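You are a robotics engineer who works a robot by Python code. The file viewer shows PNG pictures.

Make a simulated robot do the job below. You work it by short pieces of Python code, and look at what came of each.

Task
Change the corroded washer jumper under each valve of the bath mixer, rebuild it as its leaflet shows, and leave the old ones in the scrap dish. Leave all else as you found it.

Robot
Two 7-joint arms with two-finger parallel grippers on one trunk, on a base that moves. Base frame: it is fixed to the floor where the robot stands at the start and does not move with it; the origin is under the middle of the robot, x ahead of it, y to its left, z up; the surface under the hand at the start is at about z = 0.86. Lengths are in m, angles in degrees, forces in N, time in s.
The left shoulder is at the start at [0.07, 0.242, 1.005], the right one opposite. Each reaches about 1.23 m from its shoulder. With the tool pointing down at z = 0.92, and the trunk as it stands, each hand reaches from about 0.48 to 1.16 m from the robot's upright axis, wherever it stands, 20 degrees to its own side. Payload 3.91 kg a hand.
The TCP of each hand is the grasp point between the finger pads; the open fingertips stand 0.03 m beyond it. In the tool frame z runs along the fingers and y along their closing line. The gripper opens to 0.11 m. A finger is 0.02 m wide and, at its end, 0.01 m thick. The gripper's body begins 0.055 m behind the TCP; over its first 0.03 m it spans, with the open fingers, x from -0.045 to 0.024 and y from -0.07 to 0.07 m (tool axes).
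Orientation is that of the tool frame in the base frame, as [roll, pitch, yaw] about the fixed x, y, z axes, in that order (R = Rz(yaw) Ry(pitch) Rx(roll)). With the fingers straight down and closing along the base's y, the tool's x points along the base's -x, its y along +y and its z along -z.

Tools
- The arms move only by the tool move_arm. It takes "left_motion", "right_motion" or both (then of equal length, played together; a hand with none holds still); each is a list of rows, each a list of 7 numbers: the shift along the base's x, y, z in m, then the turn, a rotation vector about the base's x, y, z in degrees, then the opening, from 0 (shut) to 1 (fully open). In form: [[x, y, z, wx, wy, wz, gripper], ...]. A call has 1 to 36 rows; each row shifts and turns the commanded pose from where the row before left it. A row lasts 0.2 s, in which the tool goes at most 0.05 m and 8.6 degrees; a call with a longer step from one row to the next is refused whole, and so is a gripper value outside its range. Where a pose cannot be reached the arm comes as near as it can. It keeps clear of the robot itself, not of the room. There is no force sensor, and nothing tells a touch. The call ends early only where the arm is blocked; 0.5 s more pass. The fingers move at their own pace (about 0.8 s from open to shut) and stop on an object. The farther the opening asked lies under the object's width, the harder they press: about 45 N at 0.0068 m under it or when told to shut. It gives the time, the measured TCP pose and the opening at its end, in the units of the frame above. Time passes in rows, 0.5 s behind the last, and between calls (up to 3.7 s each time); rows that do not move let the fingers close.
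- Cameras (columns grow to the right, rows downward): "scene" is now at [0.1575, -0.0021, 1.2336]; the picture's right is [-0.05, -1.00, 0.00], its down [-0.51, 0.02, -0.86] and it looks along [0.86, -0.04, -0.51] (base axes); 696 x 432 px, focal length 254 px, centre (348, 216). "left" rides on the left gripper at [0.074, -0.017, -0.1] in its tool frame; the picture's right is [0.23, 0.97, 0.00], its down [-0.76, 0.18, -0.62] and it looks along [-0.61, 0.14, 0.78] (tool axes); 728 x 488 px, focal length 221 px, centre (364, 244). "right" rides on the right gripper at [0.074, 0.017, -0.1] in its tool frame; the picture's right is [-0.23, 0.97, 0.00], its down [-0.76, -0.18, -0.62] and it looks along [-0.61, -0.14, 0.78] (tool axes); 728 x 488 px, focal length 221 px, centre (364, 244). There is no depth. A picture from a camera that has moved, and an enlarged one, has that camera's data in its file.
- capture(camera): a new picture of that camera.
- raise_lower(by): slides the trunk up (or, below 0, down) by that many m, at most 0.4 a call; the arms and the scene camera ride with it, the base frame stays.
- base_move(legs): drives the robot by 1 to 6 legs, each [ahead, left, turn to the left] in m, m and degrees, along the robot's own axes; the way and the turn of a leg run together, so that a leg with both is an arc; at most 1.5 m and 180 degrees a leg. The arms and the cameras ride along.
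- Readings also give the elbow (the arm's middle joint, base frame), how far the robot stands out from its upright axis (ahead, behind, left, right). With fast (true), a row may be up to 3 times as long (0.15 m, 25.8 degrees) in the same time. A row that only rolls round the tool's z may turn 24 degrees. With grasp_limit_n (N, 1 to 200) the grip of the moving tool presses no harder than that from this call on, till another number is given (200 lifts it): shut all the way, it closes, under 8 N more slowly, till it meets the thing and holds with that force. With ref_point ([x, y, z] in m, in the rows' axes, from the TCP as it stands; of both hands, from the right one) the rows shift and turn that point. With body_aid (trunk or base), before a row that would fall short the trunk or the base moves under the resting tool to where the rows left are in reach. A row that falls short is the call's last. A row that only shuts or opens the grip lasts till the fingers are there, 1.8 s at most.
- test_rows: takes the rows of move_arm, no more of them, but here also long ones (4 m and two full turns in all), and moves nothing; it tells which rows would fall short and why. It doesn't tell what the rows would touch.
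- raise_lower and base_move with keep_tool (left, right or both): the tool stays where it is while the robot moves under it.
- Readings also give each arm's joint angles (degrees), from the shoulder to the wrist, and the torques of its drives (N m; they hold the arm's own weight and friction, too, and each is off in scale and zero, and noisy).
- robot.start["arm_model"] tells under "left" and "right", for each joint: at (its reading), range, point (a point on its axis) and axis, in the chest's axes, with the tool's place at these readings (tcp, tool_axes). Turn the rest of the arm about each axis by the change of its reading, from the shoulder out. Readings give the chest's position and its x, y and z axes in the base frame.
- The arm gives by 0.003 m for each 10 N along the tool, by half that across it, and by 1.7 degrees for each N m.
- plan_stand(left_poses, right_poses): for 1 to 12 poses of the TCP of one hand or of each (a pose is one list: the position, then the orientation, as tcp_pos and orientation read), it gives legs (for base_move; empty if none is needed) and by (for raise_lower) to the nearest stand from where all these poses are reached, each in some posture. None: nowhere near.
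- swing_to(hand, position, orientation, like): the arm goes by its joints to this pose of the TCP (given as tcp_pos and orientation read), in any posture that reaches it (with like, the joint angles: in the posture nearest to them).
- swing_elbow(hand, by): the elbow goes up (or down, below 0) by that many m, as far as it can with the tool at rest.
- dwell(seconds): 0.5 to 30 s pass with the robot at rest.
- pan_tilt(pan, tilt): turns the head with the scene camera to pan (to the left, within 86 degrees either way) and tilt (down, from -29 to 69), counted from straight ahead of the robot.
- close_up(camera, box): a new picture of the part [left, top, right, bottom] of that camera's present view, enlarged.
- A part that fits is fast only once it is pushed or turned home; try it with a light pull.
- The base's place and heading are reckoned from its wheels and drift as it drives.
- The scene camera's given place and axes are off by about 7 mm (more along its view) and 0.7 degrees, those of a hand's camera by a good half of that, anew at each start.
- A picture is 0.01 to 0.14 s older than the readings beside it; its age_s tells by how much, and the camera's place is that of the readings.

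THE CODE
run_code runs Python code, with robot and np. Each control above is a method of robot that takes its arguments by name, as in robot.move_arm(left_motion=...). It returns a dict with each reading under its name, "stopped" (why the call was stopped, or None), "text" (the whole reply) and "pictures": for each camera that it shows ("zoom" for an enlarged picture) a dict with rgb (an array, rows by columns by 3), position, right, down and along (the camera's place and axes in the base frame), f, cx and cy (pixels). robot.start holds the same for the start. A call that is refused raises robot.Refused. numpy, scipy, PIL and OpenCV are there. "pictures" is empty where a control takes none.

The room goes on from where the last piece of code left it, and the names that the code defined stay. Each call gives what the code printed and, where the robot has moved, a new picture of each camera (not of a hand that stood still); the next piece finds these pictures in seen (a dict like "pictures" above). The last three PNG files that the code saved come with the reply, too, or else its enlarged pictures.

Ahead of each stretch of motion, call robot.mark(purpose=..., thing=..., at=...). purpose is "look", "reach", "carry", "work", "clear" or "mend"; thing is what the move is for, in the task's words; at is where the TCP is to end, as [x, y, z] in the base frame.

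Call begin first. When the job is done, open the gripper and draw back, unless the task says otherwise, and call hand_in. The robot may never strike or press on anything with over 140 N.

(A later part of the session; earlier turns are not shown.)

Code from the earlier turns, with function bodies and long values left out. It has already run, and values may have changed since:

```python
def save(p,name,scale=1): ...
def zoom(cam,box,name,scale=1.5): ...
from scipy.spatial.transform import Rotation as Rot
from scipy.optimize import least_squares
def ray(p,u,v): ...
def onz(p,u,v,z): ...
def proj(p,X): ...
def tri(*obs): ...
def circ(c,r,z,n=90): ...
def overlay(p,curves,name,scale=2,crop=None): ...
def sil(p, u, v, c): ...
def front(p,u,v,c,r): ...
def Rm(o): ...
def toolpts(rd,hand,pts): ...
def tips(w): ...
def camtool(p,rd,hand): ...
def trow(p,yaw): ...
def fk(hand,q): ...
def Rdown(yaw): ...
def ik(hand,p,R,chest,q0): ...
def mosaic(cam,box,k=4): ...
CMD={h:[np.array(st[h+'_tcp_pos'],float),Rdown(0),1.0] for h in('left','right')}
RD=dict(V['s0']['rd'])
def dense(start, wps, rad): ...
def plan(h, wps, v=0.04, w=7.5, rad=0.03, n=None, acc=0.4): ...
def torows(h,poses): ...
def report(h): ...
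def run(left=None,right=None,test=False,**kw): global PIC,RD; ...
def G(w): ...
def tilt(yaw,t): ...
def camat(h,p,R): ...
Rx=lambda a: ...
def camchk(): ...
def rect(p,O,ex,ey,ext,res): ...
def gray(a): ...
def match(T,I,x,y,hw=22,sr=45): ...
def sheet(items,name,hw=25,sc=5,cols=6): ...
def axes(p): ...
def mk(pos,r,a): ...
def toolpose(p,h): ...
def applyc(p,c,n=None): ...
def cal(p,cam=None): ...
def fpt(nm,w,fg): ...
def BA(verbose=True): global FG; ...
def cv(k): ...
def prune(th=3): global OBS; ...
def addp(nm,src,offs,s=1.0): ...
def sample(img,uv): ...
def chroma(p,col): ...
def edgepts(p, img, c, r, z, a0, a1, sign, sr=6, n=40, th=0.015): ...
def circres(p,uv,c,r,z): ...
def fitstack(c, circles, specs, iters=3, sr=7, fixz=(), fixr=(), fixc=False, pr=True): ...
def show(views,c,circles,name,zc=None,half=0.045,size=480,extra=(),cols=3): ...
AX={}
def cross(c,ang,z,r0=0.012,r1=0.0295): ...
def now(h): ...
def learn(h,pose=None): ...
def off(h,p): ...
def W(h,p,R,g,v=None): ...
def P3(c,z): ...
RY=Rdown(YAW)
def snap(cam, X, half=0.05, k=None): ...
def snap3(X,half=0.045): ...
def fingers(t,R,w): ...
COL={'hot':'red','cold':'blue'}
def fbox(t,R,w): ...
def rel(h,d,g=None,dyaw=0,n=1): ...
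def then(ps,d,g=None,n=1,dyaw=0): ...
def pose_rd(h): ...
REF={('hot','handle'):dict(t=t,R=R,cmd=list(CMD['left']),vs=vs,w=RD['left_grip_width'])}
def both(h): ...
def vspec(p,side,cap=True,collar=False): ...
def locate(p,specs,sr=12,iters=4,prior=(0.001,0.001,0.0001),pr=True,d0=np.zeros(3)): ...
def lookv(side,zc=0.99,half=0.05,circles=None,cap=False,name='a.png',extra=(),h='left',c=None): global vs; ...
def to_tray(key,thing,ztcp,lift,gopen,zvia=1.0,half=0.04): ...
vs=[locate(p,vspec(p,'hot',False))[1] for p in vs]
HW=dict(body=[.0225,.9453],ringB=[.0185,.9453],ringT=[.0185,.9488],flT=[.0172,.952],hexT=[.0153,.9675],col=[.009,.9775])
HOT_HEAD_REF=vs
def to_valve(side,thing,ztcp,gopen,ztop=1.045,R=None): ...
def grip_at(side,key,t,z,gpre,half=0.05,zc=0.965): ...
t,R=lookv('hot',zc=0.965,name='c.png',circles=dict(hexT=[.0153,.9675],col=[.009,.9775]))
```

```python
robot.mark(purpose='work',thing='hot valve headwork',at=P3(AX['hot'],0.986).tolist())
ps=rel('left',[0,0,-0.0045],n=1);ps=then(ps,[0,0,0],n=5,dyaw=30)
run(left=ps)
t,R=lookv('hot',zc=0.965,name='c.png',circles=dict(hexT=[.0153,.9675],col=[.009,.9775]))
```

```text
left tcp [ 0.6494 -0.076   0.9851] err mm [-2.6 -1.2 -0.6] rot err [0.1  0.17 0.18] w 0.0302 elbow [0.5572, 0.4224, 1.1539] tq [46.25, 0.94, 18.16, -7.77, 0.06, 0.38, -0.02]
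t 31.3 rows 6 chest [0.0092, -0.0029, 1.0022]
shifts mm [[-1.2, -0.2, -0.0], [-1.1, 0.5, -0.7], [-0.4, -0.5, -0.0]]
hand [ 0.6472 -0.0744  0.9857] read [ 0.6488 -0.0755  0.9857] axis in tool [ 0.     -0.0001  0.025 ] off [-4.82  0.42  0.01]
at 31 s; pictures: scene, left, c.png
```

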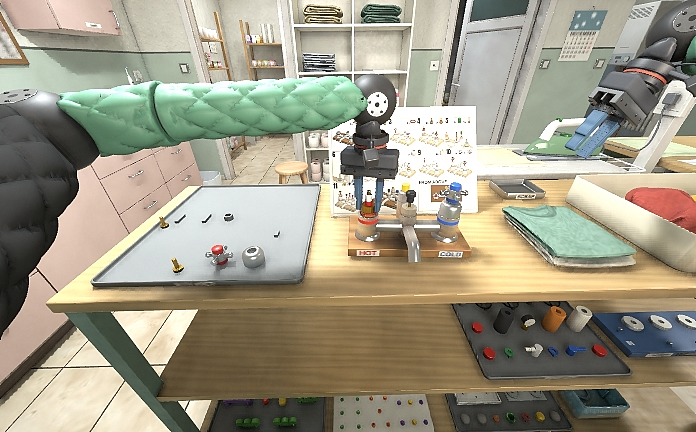

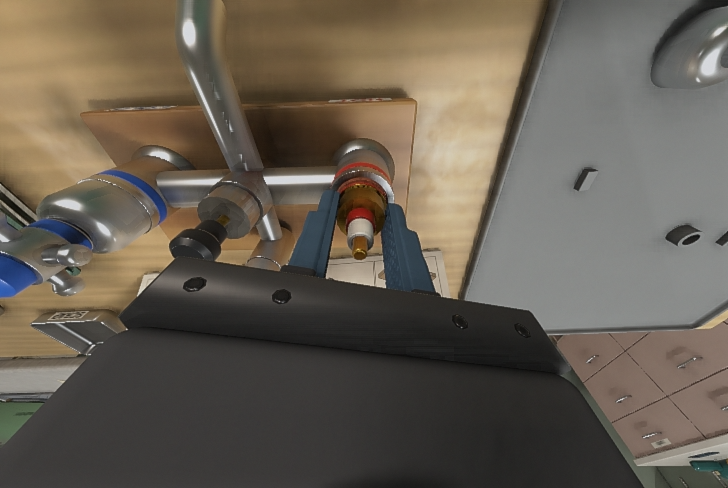

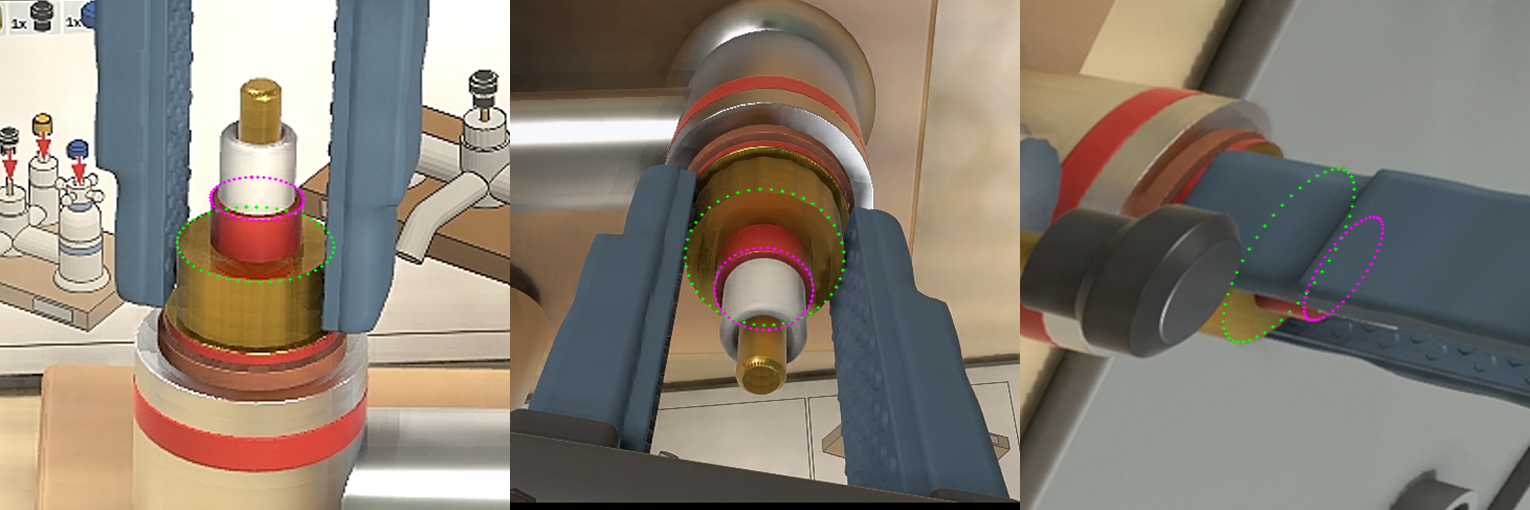

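```python
def headz(p,side,dz0=0,pr=True):
    im=chroma(p,COL[side]);g=chroma(p,'lum');c=AX[side];out=[]
    for img,r,z,a0,a1,sg in[(im,.009,.9675,-45,45,-1),(im,.0175,.9513,-35,35,1),(g,.0038,1.0008,140,220,1)]:
        dz=dz0
        for sr in(5,3):
            e=edgepts(p,img,c,r,z+dz,a0,a1,sg,sr=sr)
            if len(e)<5: dz=np.nan;break
            dz=least_squares(lambda d:circres(p,e,c,r,z+d[0]),[dz],loss='cauchy',x_scale=1e-3).x[0]
        out.append(dz)
    return np.round(np.array(out)*1e3,2)
print('ref',headz(HOT_HEAD_REF[0],'hot'),'gripped',headz(REF['hot','head']['vs'][0],'hot'),'30deg',headz(vs[0],'hot'))
run(left=rel('left',[0,0,0.0015],n=6,dyaw=60))
t,R=lookv('hot',zc=0.965,name='c.png',circles=dict(hexT=[.0153,.9675],col=[.009,.9775]))
print('90deg',headz(vs[0],'hot'))
```

```text
ref [0.34 1.13 0.36] gripped [0.17 1.16 0.35] 30deg [0.41 1.24 0.54]
left tcp [ 0.6494 -0.0764  0.9854] err mm [-2.6 -1.6 -1.8] rot err [-0.02  0.24  0.18] w 0.0302 elbow [0.5452, 0.4201, 1.192] tq [48.25, -0.19, 20.48, -8.91, 0.16, 0.67, 0.06]
t 32.8 rows 6 chest [0.0084, -0.0037, 1.0038]
shifts mm [[-1.3, -0.2, -0.0], [-1.4, 0.3, -1.2], [-2.0, 1.9, 0.0]]
hand [ 0.6469 -0.0746  0.9866] read [ 0.6489 -0.0756  0.9866] axis in tool [-0.0001 -0.      0.025 ] off [-5.12  0.28 -0.66]
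90deg [0.62 1.48 0.88]
at 33 s; pictures: scene, left, c.png
```

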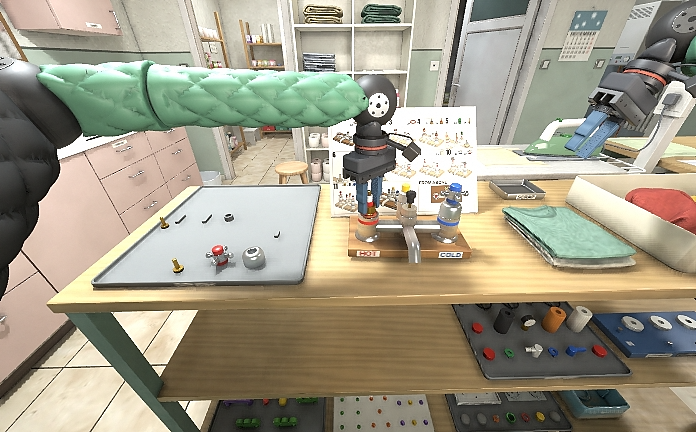

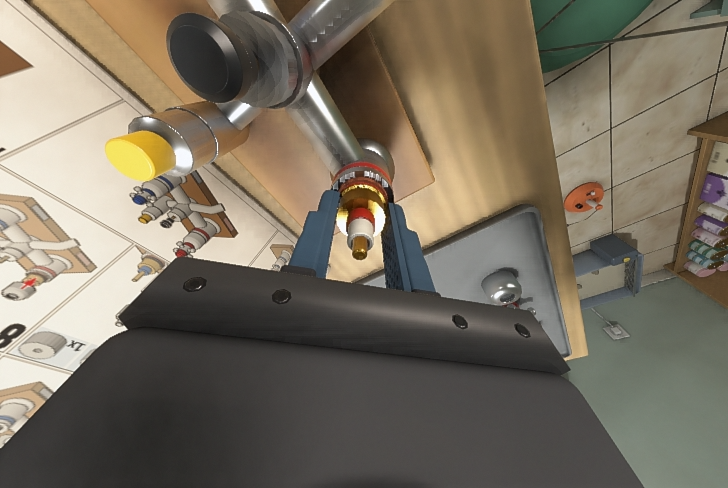

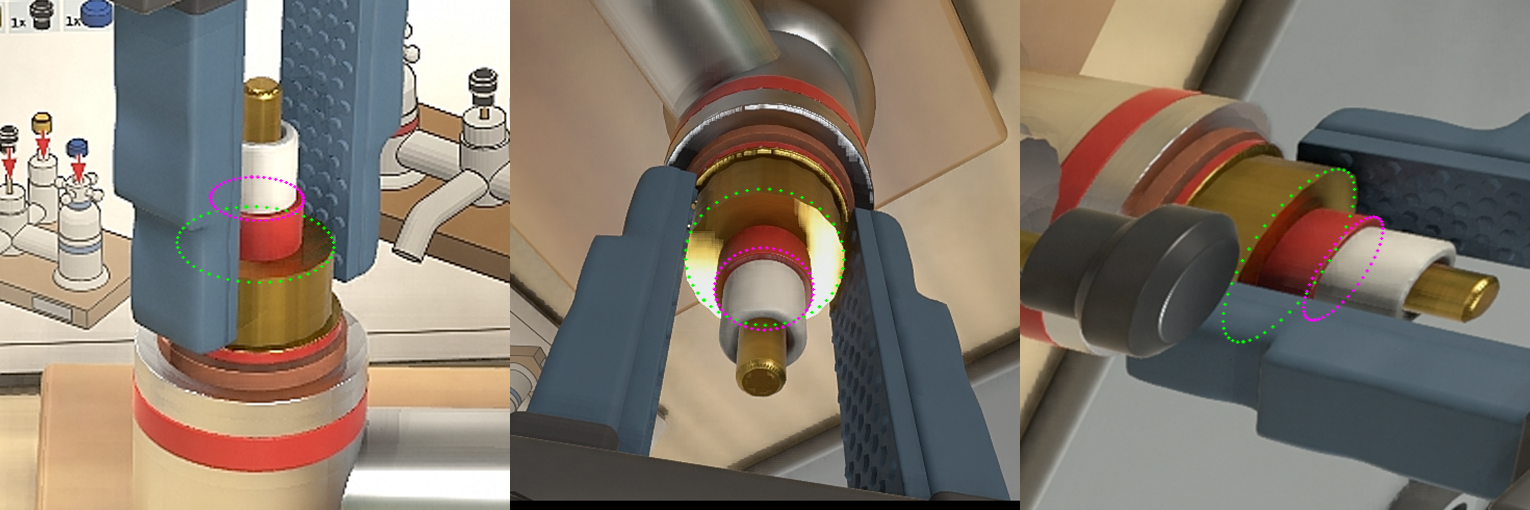

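```python
print({k:v for k,v in RD.items() if 'allow' in k or 'angles' in k})
for a in(70,80,90,100): run(left=rel('left',[0,0,0.0005],n=int(a/12)+1,dyaw=a),test=True)
```

```text
{'left_joint angles': [111.9, 23.2, -95.2, 108.0, 109.7, -86.8, 123.8], 'right_joint angles': [106.2, 76.6, -78.0, 102.5, -57.7, 102.1, -158.9], "left joints allow a turn about the tool's z of": [300.0, -90.0]}
6 rows every row is in reach
7 rows every row is in reach
8 rows every row is in reach
9 rows left hand would fall short: row 9 (row 9: joint 3, 5, 7 at its end (1 is at the shoulder); short by 0.001 m and 11.0 degrees; another posture of the arm reaches the last pose; with body_aid the robot looks for a place from which the rows are in reach)
at 33 s; pictures: scene
```

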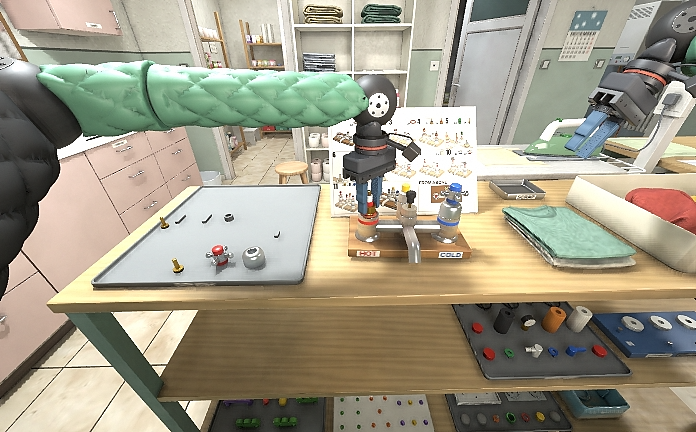

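```python
run(left=rel('left',[0,0,0.0005],n=4,dyaw=45))
t,R=lookv('hot',zc=0.965,name='c.png',circles=dict(hexT=[.0153,.9675],col=[.009,.9775]))
print('135deg',headz(vs[0],'hot',0.0005),RD['left_joint angles'])
```

```text
left tcp [ 0.6493 -0.0752  0.985 ] err mm [-2.7 -0.4 -2.7] rot err [-0.18  0.15 -0.12] w 0.0302 elbow [0.5325, 0.4192, 1.2273] tq [47.15, 3.15, 19.2, -10.92, 0.01, 0.02, 0.26]
t 34.0 rows 4 chest [0.0089, -0.0046, 1.0071]
shifts mm [[-1.3, -0.2, -0.0], [-1.2, 1.2, -0.6], [-0.1, -1.0, -0.0]]
hand [ 0.6468 -0.0743  0.9856] read [ 0.6487 -0.0754  0.9856] axis in tool [ 0.0002 -0.0001  0.025 ] off [-5.17  0.49 -2.14]
135deg [ nan 0.57  nan] [116.4, 22.6, -100.4, 108.0, 112.6, -82.6, 166.9]
at 34 s; pictures: scene, left, c.png
```

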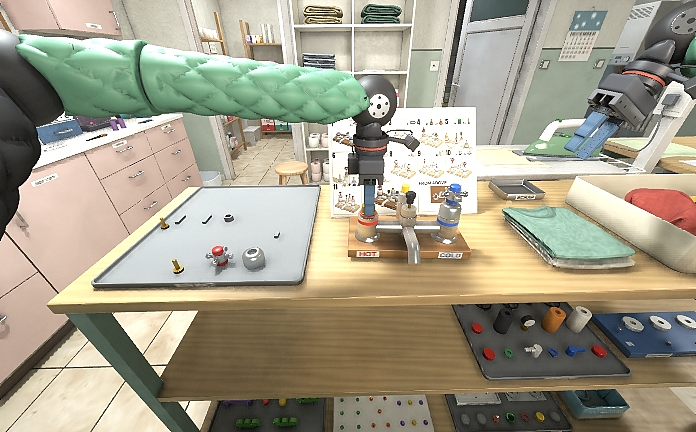

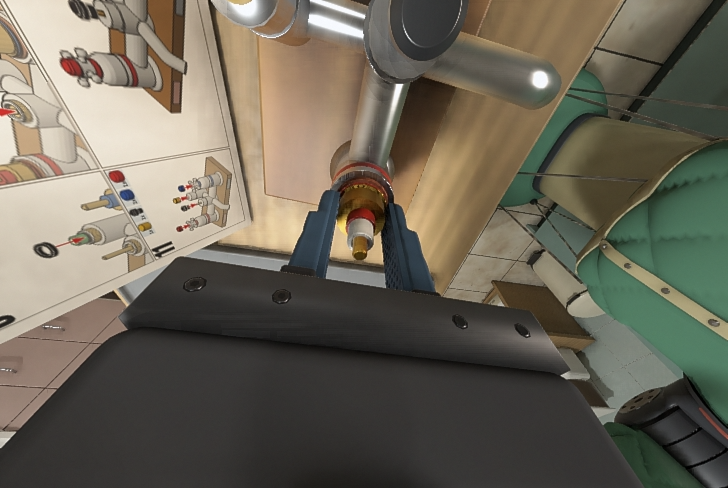

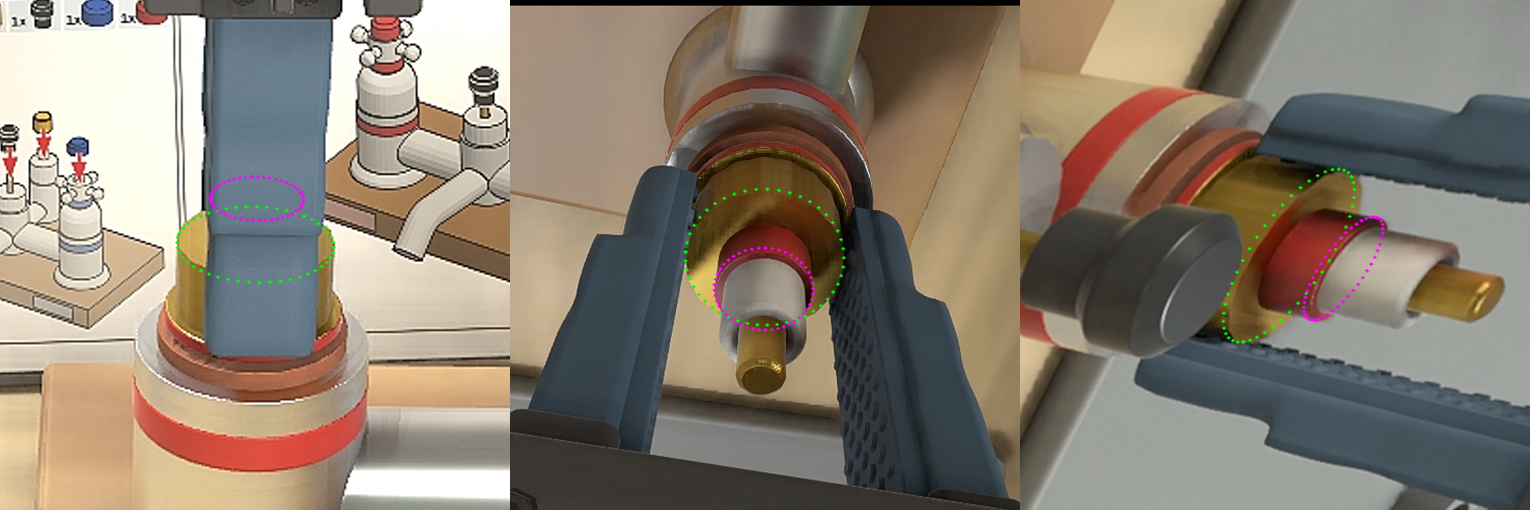

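```python
def spin(ps_or_h,ang,dz=0,g=None,step=18):
    n=int(np.ceil(abs(ang)/step))+1;w=np.ones(n);w[0]=w[-1]=0.5;w=np.cumsum(w)/w.sum()
    p,R,g0=CMD[ps_or_h] if isinstance(ps_or_h,str) else ps_or_h[-1];g=g0 if g is None else g
    out=[(p+np.array([0,0,dz*a]),Rot.from_euler('z',ang*a,degrees=True).as_matrix()@R,g) for a in w]
    return out if isinstance(ps_or_h,str) else ps_or_h+out
ps=rel('left',[0,0,-0.002]);ps=then(ps,[0,0,0],G(.046));ps=spin(ps,-270,step=20)
run(left=ps,test=True)
run(left=ps)
t,R=lookv('hot',zc=0.965,name='c.png',circles=dict(hexT=[.0153,.9683],col=[.009,.9783]))
print(headz(vs[0],'hot',0.0005),RD['left_joint angles'])
```

```text
17 rows every row is in reach
left tcp [ 0.6485 -0.0751  0.9882] err mm [-3.5 -0.3  2.5] rot err [ 0.27  0.08 -0.12] w 0.0458 elbow [0.5745, 0.415, 1.0985] tq [43.36, 1.29, 15.82, -4.72, 0.18, 0.02, 0.04]
t 38.0 rows 17 chest [0.0089, -0.0049, 1.003]
shifts mm [[-1.3, -0.2, -0.0], [-1.7, 1.3, 0.7], [-0.1, -1.0, -0.0]]
hand [ 0.6459 -0.0747  0.9875] read [ 0.6481 -0.0755  0.9875] axis in tool [0.0012 0.     0.025 ] off [-6.06  0.13  1.79]
[0.9  1.75 1.05] [99.5, 22.6, -80.9, 107.5, 102.2, -99.7, -98.3]
at 38 s; pictures: scene, left, c.png
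```

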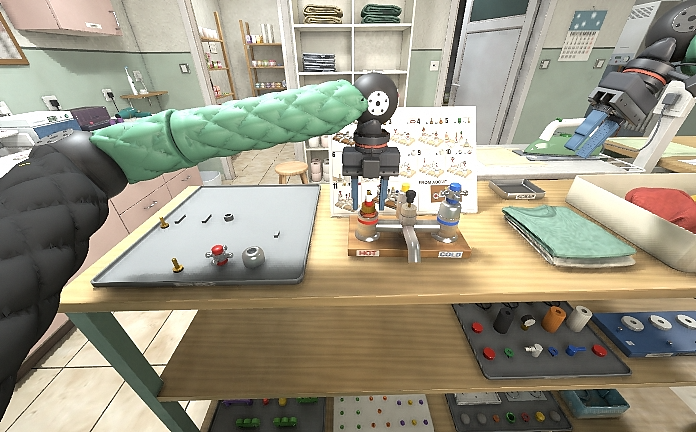

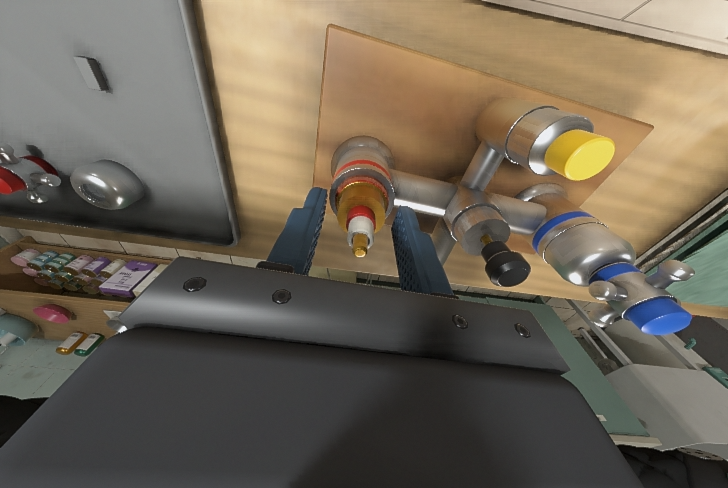

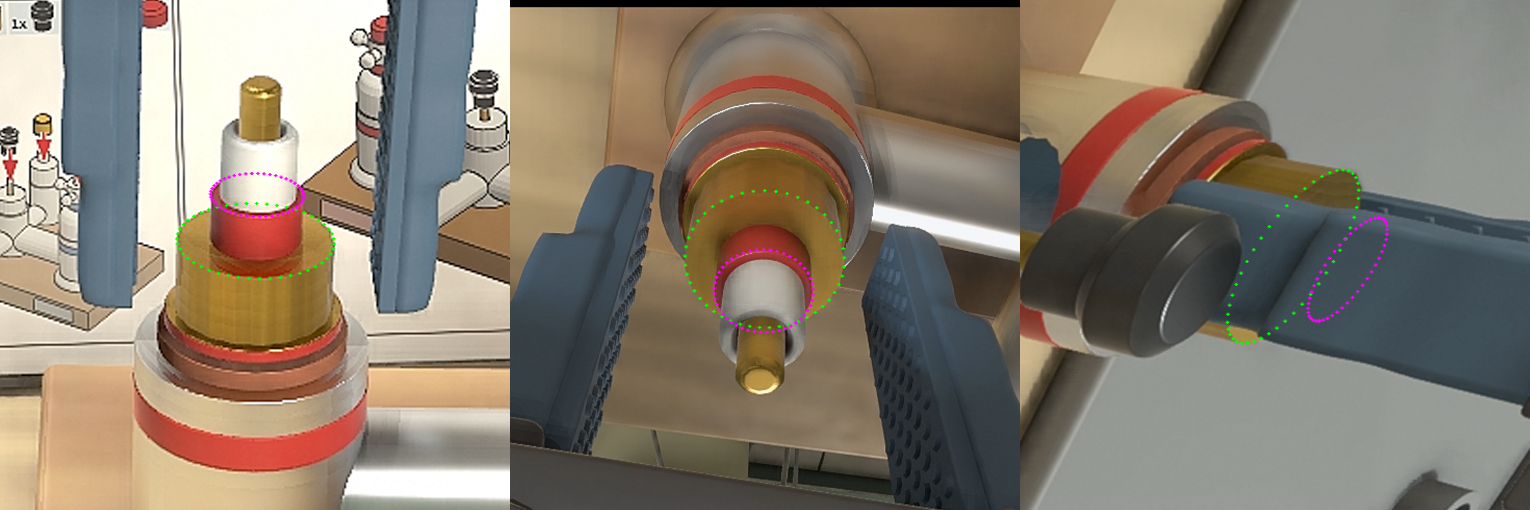

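```python
ps=rel('left',P3(AX['hot'],0.986)-t,G(.042));ps=then(ps,[0,0,0],0);ps=then(ps,[0,0,0.002]);ps=spin(ps,135,dz=0.0007,step=15)
run(left=ps)
t,R=lookv('hot',zc=0.965,name='c.png',circles=dict(hexT=[.0153,.969],col=[.009,.979]))
print('270deg',headz(vs[0],'hot',0.0015),RD['left_joint angles'])
```

```text
left tcp [ 0.6488 -0.0753  0.9862] err mm [-4.3 -0.5 -0.7] rot err [-0.11  0.12  0.38] w 0.0305 elbow [0.553, 0.4219, 1.1679] tq [47.46, 1.85, 18.7, -8.47, 0.21, 0.14, 0.14]
t 41.1 rows 13 chest [0.01, -0.0042, 1.0039]
shifts mm [[-1.3, -0.2, -0.0], [-3.2, -0.7, -1.0], [-0.0, -1.0, -0.0]]
hand [ 0.6477 -0.075   0.9872] read [ 0.6499 -0.0748  0.9872] axis in tool [ 0.0008 -0.0001  0.025 ] off [-5.37 -0.24  0.31]
270deg [1.61 2.56 1.77] [108.8, 23.5, -91.7, 107.7, 108.1, -89.7, 34.5]
at 41 s; pictures: scene, left, c.png
```

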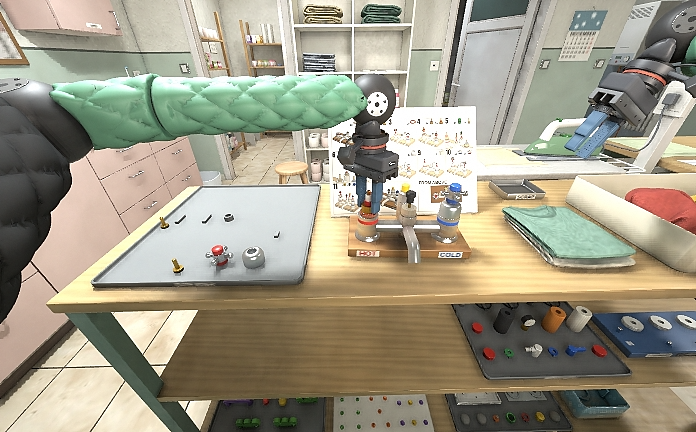

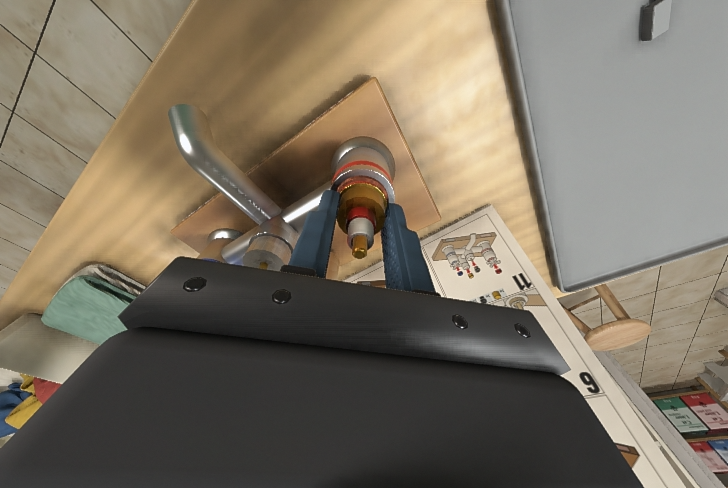

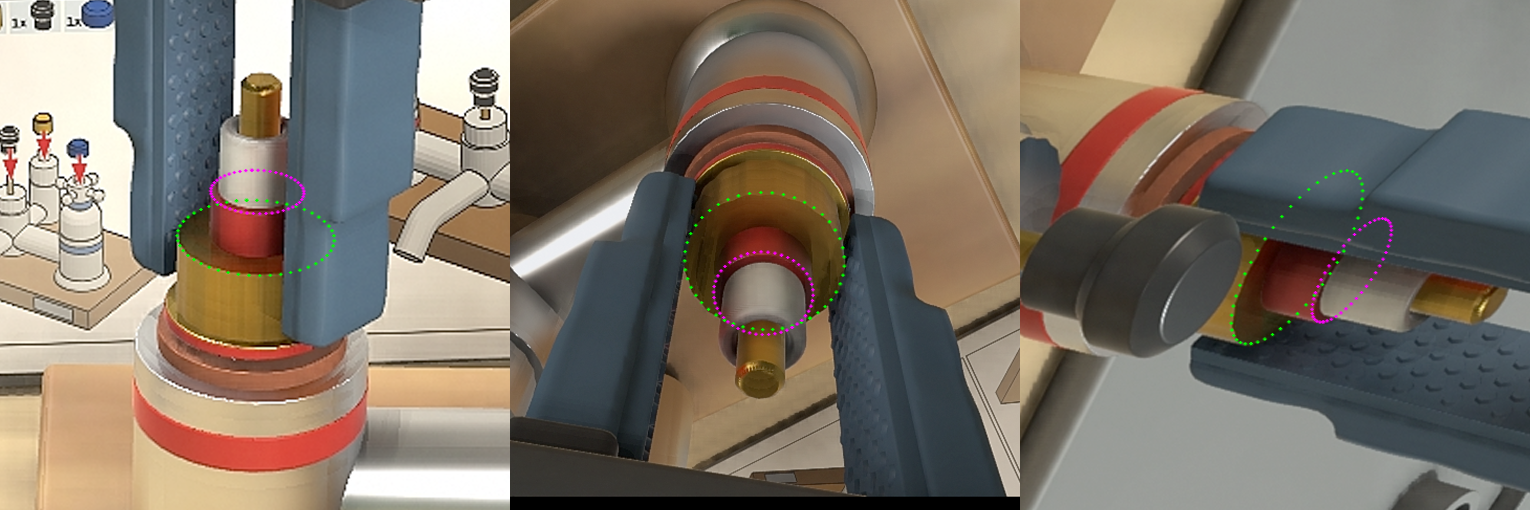

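```python
run(left=spin('left',125,dz=0.0008,step=15))
t,R=lookv('hot',zc=0.965,name='c.png',circles=dict(hexT=[.0153,.9697],col=[.009,.9797]))
print('395deg',headz(vs[0],'hot',0.003),RD['left_joint angles'])
```

```text
left tcp [ 0.6493 -0.0739  0.9878] err mm [-3.8  0.9  0.1] rot err [-0.04 -0.16  0.08] w 0.0305 elbow [0.5183, 0.4073, 1.2611] tq [44.66, 1.14, 17.2, -12.82, -0.21, 0.97, 0.02]
t 43.4 rows 10 chest [0.0084, -0.0039, 1.0041]
shifts mm [[-1.3, -0.2, -0.0], [-1.4, 1.0, 0.2], [-2.0, 1.2, 0.0]]
hand [ 0.647  -0.0738  0.9876] read [ 0.6489 -0.0743  0.9876] axis in tool [ 0.0009 -0.      0.025 ] off [-6.07  0.99 -0.14]
395deg [ nan 2.08  nan] [120.9, 21.7, -105.4, 107.9, 115.7, -78.8, 155.2]
at 43 s; pictures: scene, left, c.png
```

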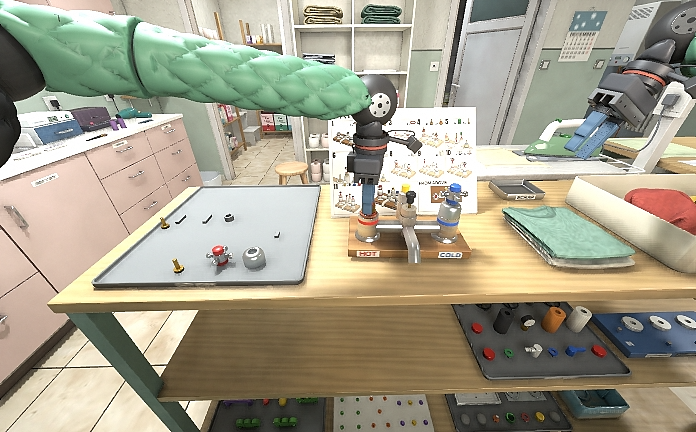

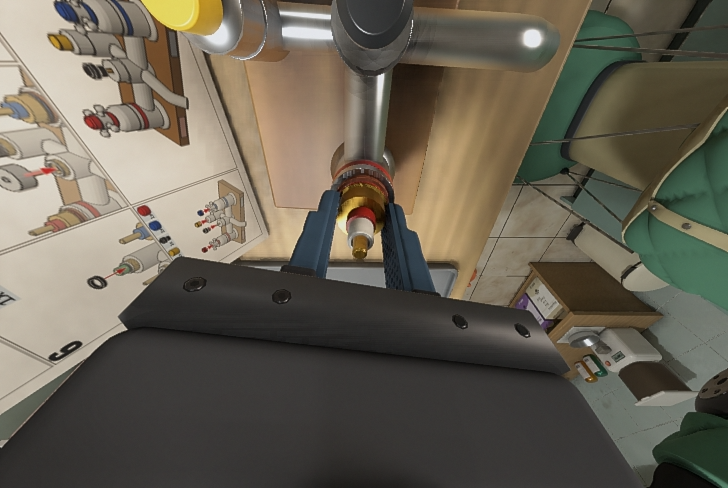

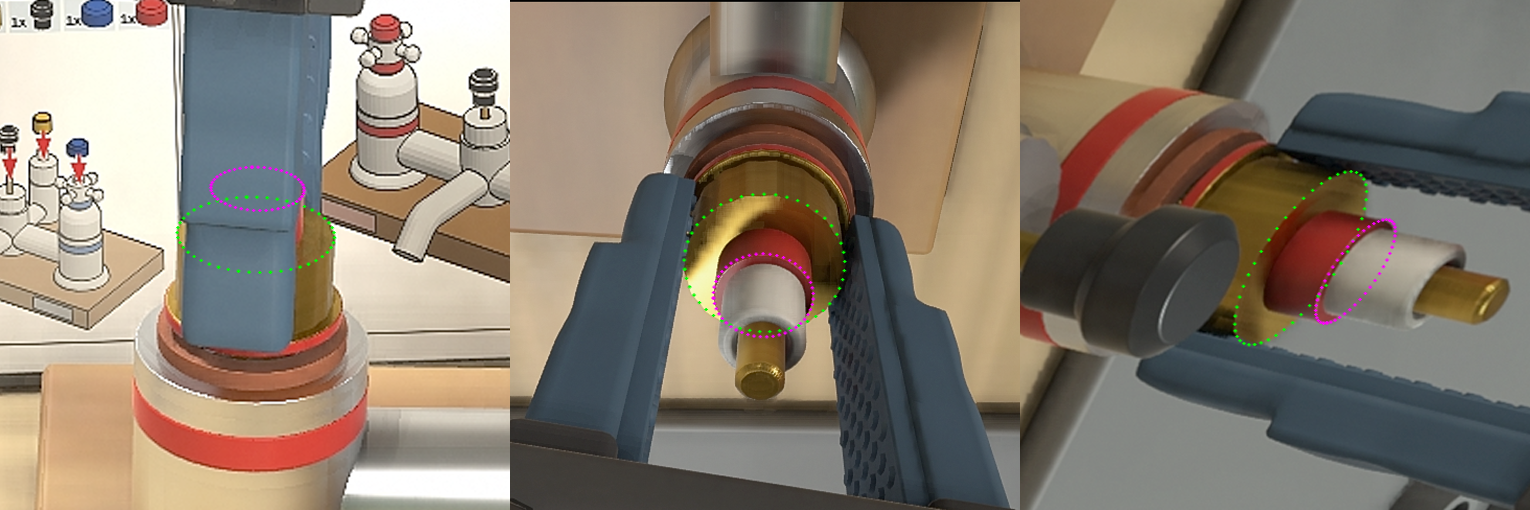

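```python
ps=rel('left',[0,0,-0.002]);ps=then(ps,[0,0,0],G(.046));ps=spin(ps,-280,step=20)
run(left=ps)
t,R=lookv('hot',zc=0.965,name='b.png',circles=dict(hexT=[.0153,.9697],col=[.009,.9797]))
print(headz(vs[0],'hot',0.002),RD['left_joint angles'])
ps=rel('left',P3(AX['hot'],0.9875)-t,G(.042));ps=then(ps,[0,0,0],0);ps=then(ps,[0,0,0.002]);ps=spin(ps,155,dz=0.0009,step=15)
run(left=ps)
t,R=lookv('hot',zc=0.965,name='c.png',circles=dict(hexT=[.0153,.9705],col=[.009,.9805]))
print('550deg',headz(vs[0],'hot',0.0035),RD['left_joint angles'])
```

```text
left tcp [ 0.6499 -0.0752  0.9881] err mm [-3.2 -0.4  2.4] rot err [ 0.37  0.17 -0.12] w 0.0461 elbow [0.5797, 0.4175, 1.0882] tq [42.93, 0.19, 16.16, -3.88, 0.29, -0.02, 0.3]
t 47.5 rows 17 chest [0.0082, -0.0035, 1.0039]
shifts mm [[-1.2, -0.2, -0.0], [-2.1, 2.3, -0.2], [-1.9, 1.3, 0.0]]
hand [ 0.6469 -0.0748  0.9883] read [ 0.6494 -0.0762  0.9883] axis in tool [ 0.0001 -0.      0.025 ] off [-6.16 -0.08  2.57]
[2.24 3.1  2.34] [98.7, 22.4, -80.0, 107.5, 101.3, -100.5, -118.2]
left tcp [ 0.6495 -0.0735  0.9875] err mm [-3.7  1.1 -0.3] rot err [ 0.02 -0.03 -0.12] w 0.0298 elbow [0.5538, 0.422, 1.1659] tq [45.45, 2.24, 17.37, -9.84, -0.71, 0.22, 0.3]
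t 51.3 rows 15 chest [0.008, -0.0033, 1.0037]
shifts mm [[-1.3, -0.2, -0.0], [-1.4, 0.2, -0.4], [-1.9, 1.4, 0.0]]
hand [ 0.6471 -0.0743  0.9878] read [ 0.649  -0.074   0.9879] axis in tool [-0.0002 -0.0002  0.025 ] off [-6.1   0.21  0.02]
550deg [2.75 3.99 3.19] [108.7, 23.5, -91.4, 107.8, 107.9, -90.2, 34.3]
at 51 s; pictures: scene, left, b.png, c.png
```

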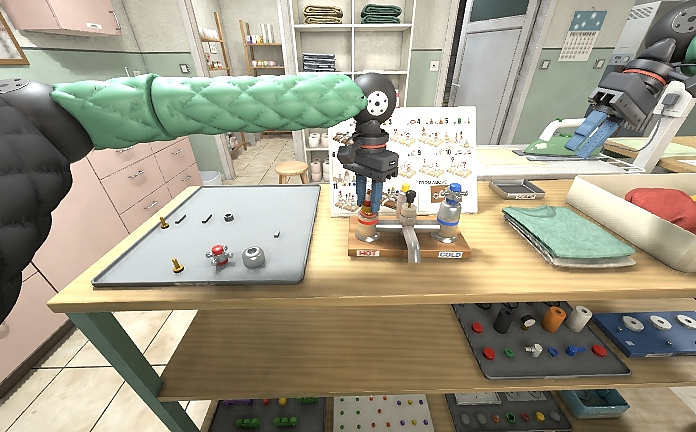

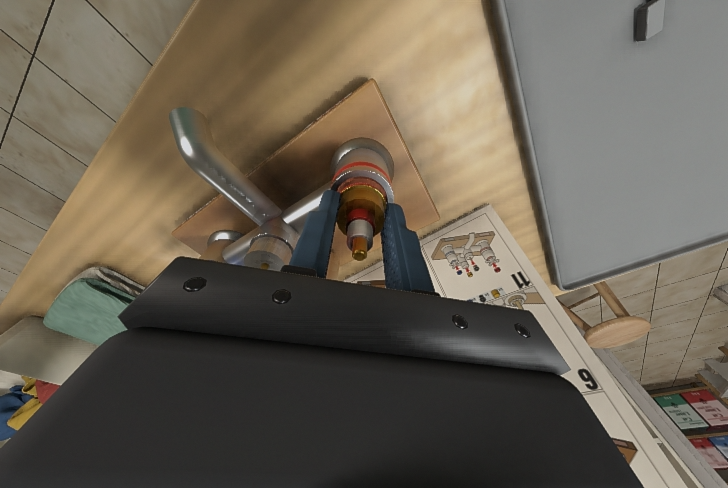

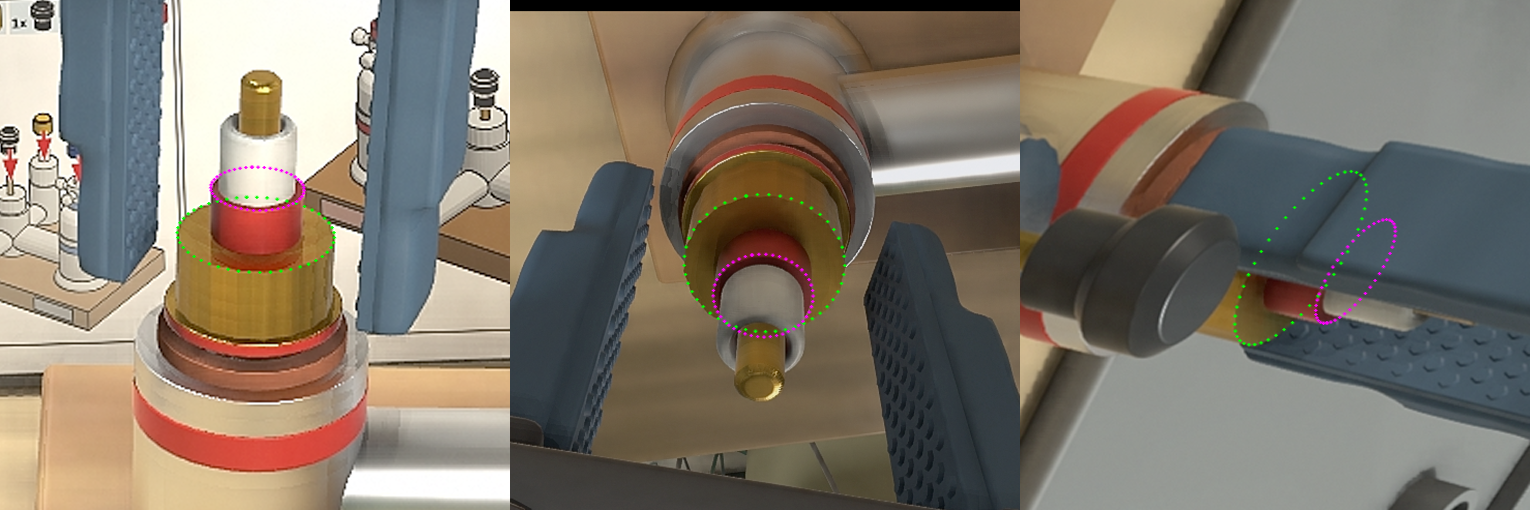

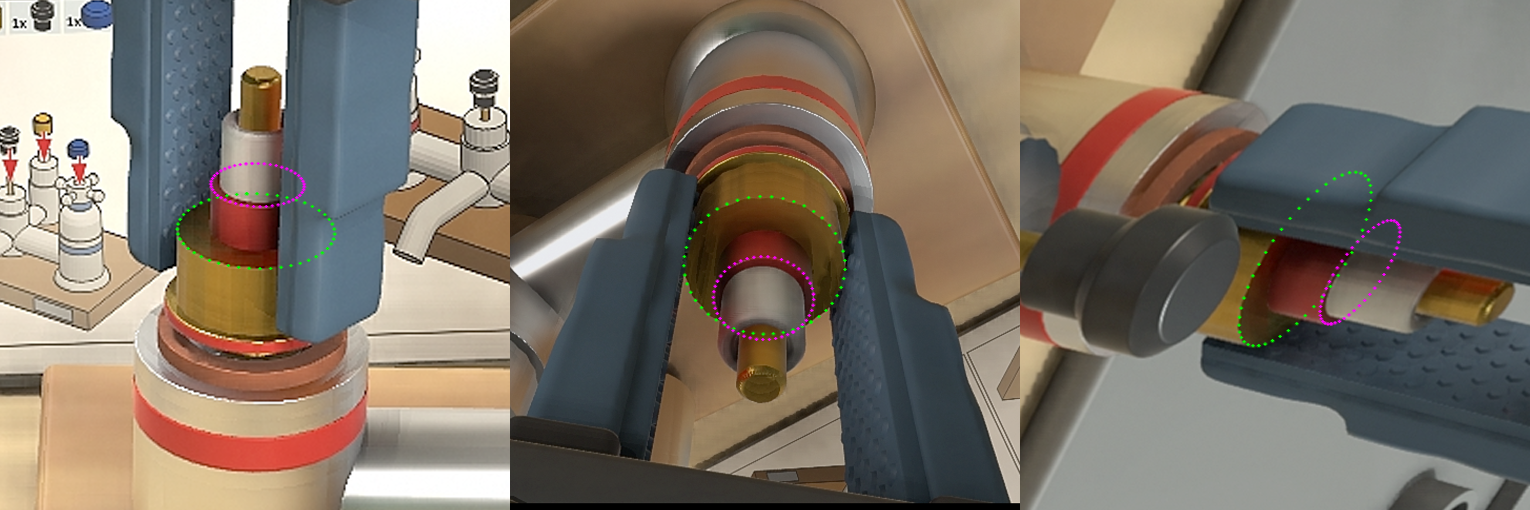

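```python
run(left=spin('left',125,dz=0.0012,step=15))
t,R=lookv('hot',zc=0.965,name='c.png',circles=dict(hexT=[.0153,.9712],col=[.009,.9812]))
print('675deg',headz(vs[0],'hot',0.004),RD['left_joint angles'])
```

```text
left tcp [ 0.6491 -0.0757  0.9881] err mm [-4.1 -1.1 -0.9] rot err [-0.25  0.21  0.08] w 0.0298 elbow [0.5159, 0.4098, 1.26] tq [44.73, 4.25, 17.42, -12.02, -0.1, -0.41, 0.06]
t 53.6 rows 10 chest [0.0085, -0.0037, 1.004]
shifts mm [[-1.5, -0.2, -0.0], [-1.5, 0.9, -0.0], [-1.4, 2.5, 0.0]]
hand [ 0.6468 -0.0745  0.9881] read [ 0.6487 -0.0756  0.9881] axis in tool [-0.0001 -0.0001  0.025 ] off [-6.32  0.01 -0.9 ]
675deg [nan 3.7 nan] [120.8, 21.8, -105.1, 107.8, 116.1, -78.9, 155.1]
at 54 s; pictures: scene, left, c.png
```

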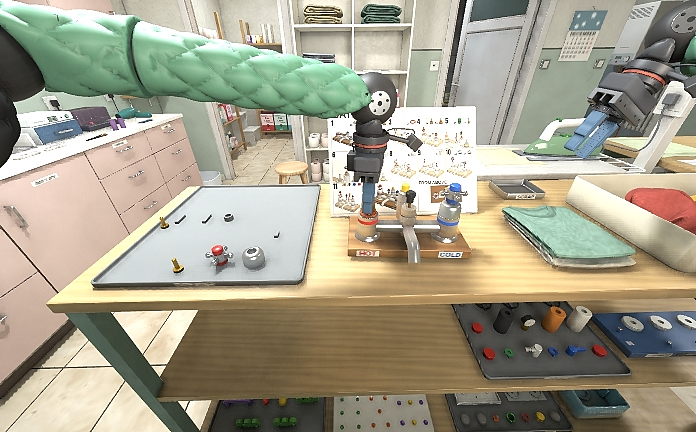

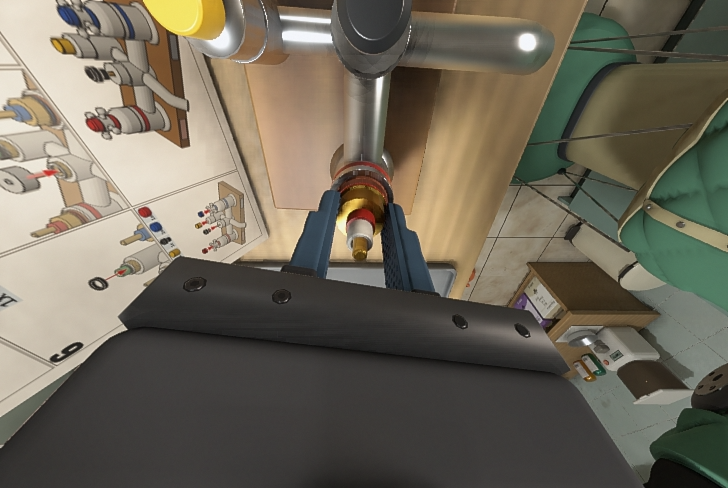

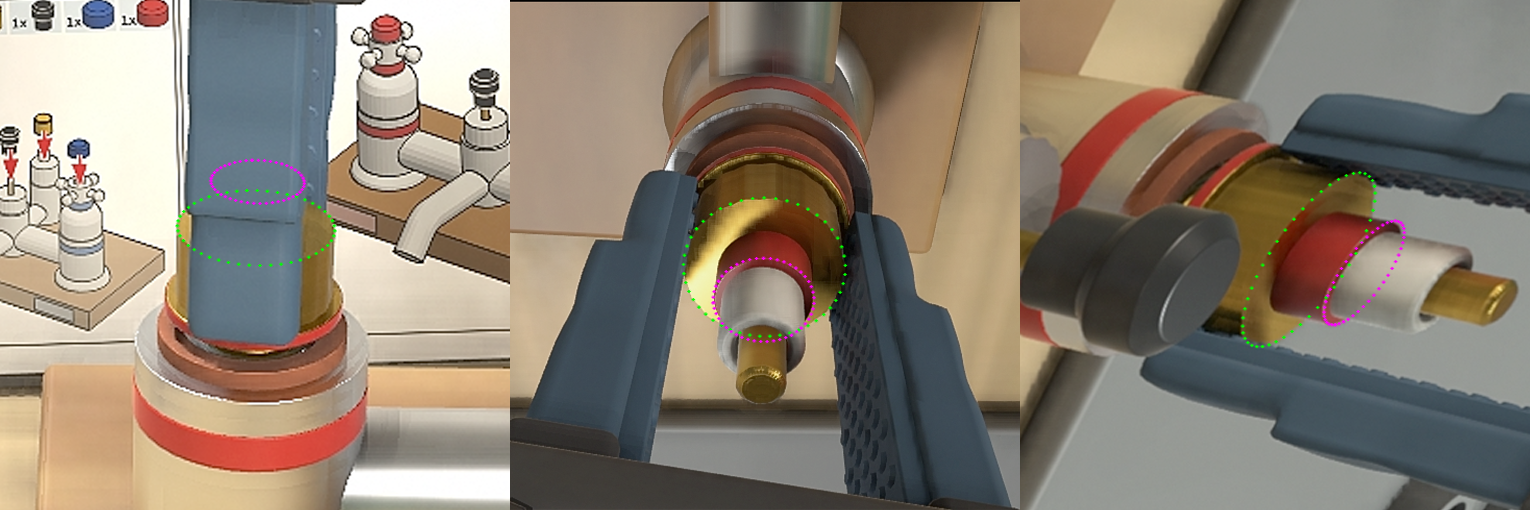

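```python
ps=rel('left',[0,0,-0.0022]);ps=then(ps,[0,0,0],G(.046));ps=spin(ps,-280,step=20)
run(left=ps)
t,R=lookv('hot',zc=0.965,name='b.png',circles=dict(hexT=[.0153,.971],col=[.009,.981]))
print(headz(vs[0],'hot',0.004),RD['left_joint angles'])
ps=rel('left',P3(AX['hot'],0.989)-t,G(.042));ps=then(ps,[0,0,0],0);ps=then(ps,[0,0,0.002]);ps=spin(ps,155,dz=0.0009,step=15)
run(left=ps)
t,R=lookv('hot',zc=0.965,name='c.png',circles=dict(hexT=[.0153,.9718],col=[.009,.9818]))
print('830deg',headz(vs[0],'hot',0.0055),RD['left_joint angles'])
```

```text
left tcp [ 0.6488 -0.0739  0.9888] err mm [-4.4  0.7  2. ] rot err [-0.16 -0.03 -0.12] w 0.046 elbow [0.5797, 0.4166, 1.0865] tq [44.03, 0.09, 15.28, -4.55, 0.27, 0.04, 0.14]
t 57.7 rows 17 chest [0.0084, -0.004, 1.0057]
shifts mm [[-1.4, -0.2, -0.0], [-2.8, -0.2, -0.4], [-0.3, 4.0, 0.1]]
hand [ 0.647  -0.0739  0.9892] read [ 0.6493 -0.0738  0.9892] axis in tool [0.0003 0.0007 0.025 ] off [-6.2   0.63  2.36]
[3.69 4.48 3.79] [98.1, 22.6, -79.4, 107.7, 100.9, -100.6, -118.0]
left tcp [ 0.6487 -0.074   0.9891] err mm [-4.5  1.3 -0.4] rot err [ 0.17  0.1  -0.12] w 0.0299 elbow [0.559, 0.4222, 1.1678] tq [47.11, 0.05, 19.01, -8.86, 0.11, 0.6, 0.31]
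t 61.3 rows 15 chest [0.0092, -0.0026, 1.0045]
shifts mm [[-2.1, -0.2, -0.0], [-3.1, 0.4, -0.9], [-1.0, 4.0, 0.1]]
hand [ 0.6469 -0.0743  0.99  ] read [ 0.6494 -0.0743  0.99  ] axis in tool [-0.0004 -0.0001  0.025 ] off [-6.28  1.    0.45]
830deg [4.37 5.34 4.57] [108.5, 23.4, -91.1, 107.7, 107.8, -90.4, 34.2]
at 61 s; pictures: scene, left, b.png, c.png
```

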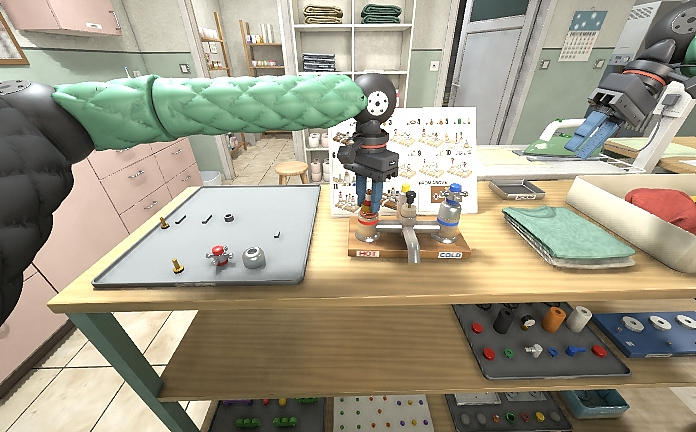

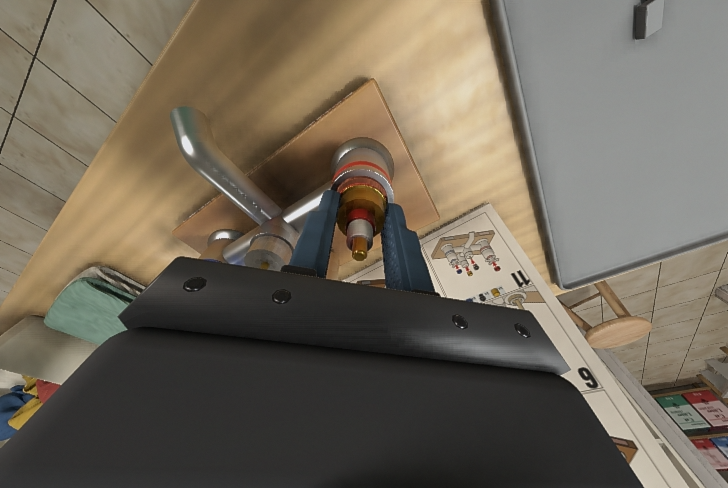

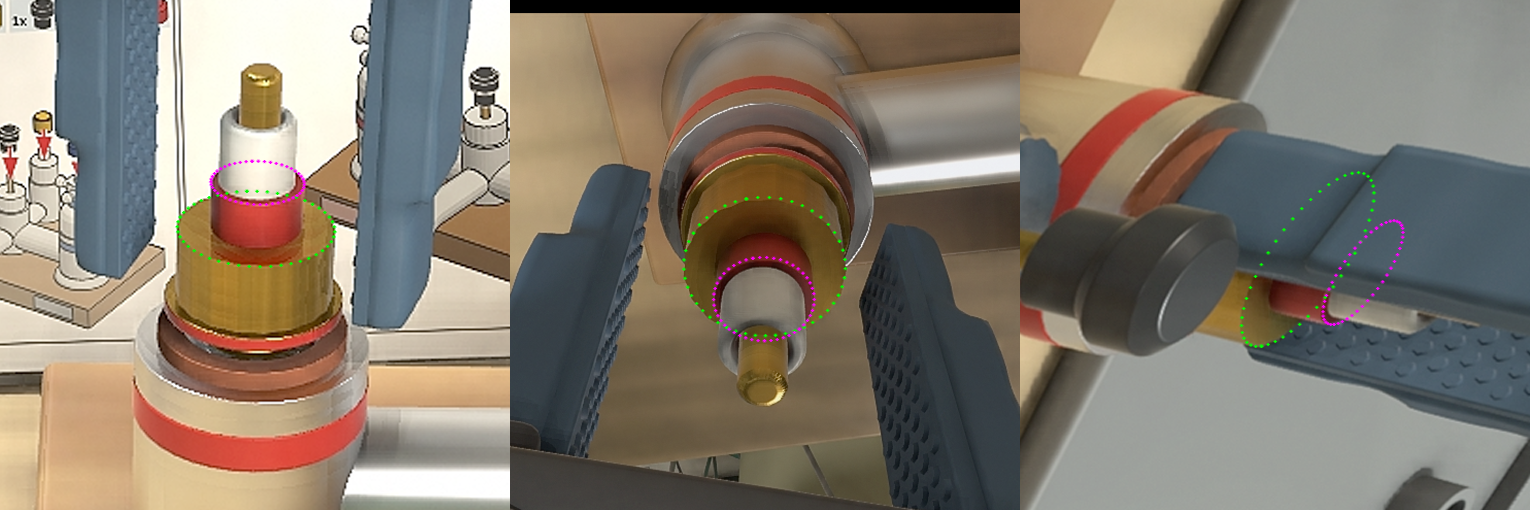

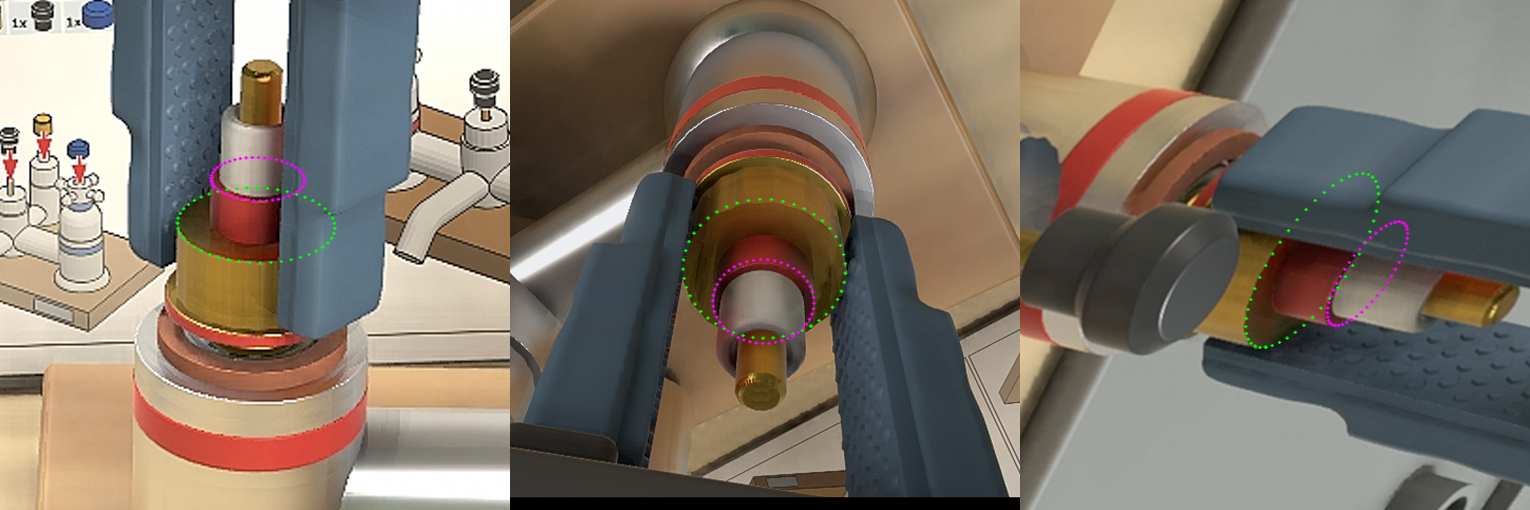

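```python
run(left=spin('left',125,dz=0.0010,step=15))
t,R=lookv('hot',zc=0.965,name='c.png',circles=dict(hexT=[.0153,.9724],col=[.009,.9824]))
print('955deg',headz(vs[0],'hot',0.005),RD['left_joint angles'])
```

```text
left tcp [ 0.6496 -0.076   0.9892] err mm [-3.6 -0.7 -1.3] rot err [-0.25  0.21  0.28] w 0.0299 elbow [0.518, 0.4079, 1.2628] tq [45.44, 1.63, 17.85, -13.83, -0.59, 0.49, 0.28]
t 63.8 rows 10 chest [0.0088, -0.0042, 1.005]
shifts mm [[-2.0, -0.3, -0.0], [-1.3, 0.7, 0.2], [-1.1, 3.9, 0.1]]
hand [ 0.6469 -0.0744  0.989 ] read [ 0.6489 -0.0756  0.989 ] axis in tool [ 0.0001 -0.0001  0.025 ] off [-6.34  0.87 -1.52]
955deg [ nan 4.58  nan] [121.2, 21.6, -105.6, 107.6, 116.4, -78.6, 155.1]
at 64 s; pictures: scene, left, c.png
```

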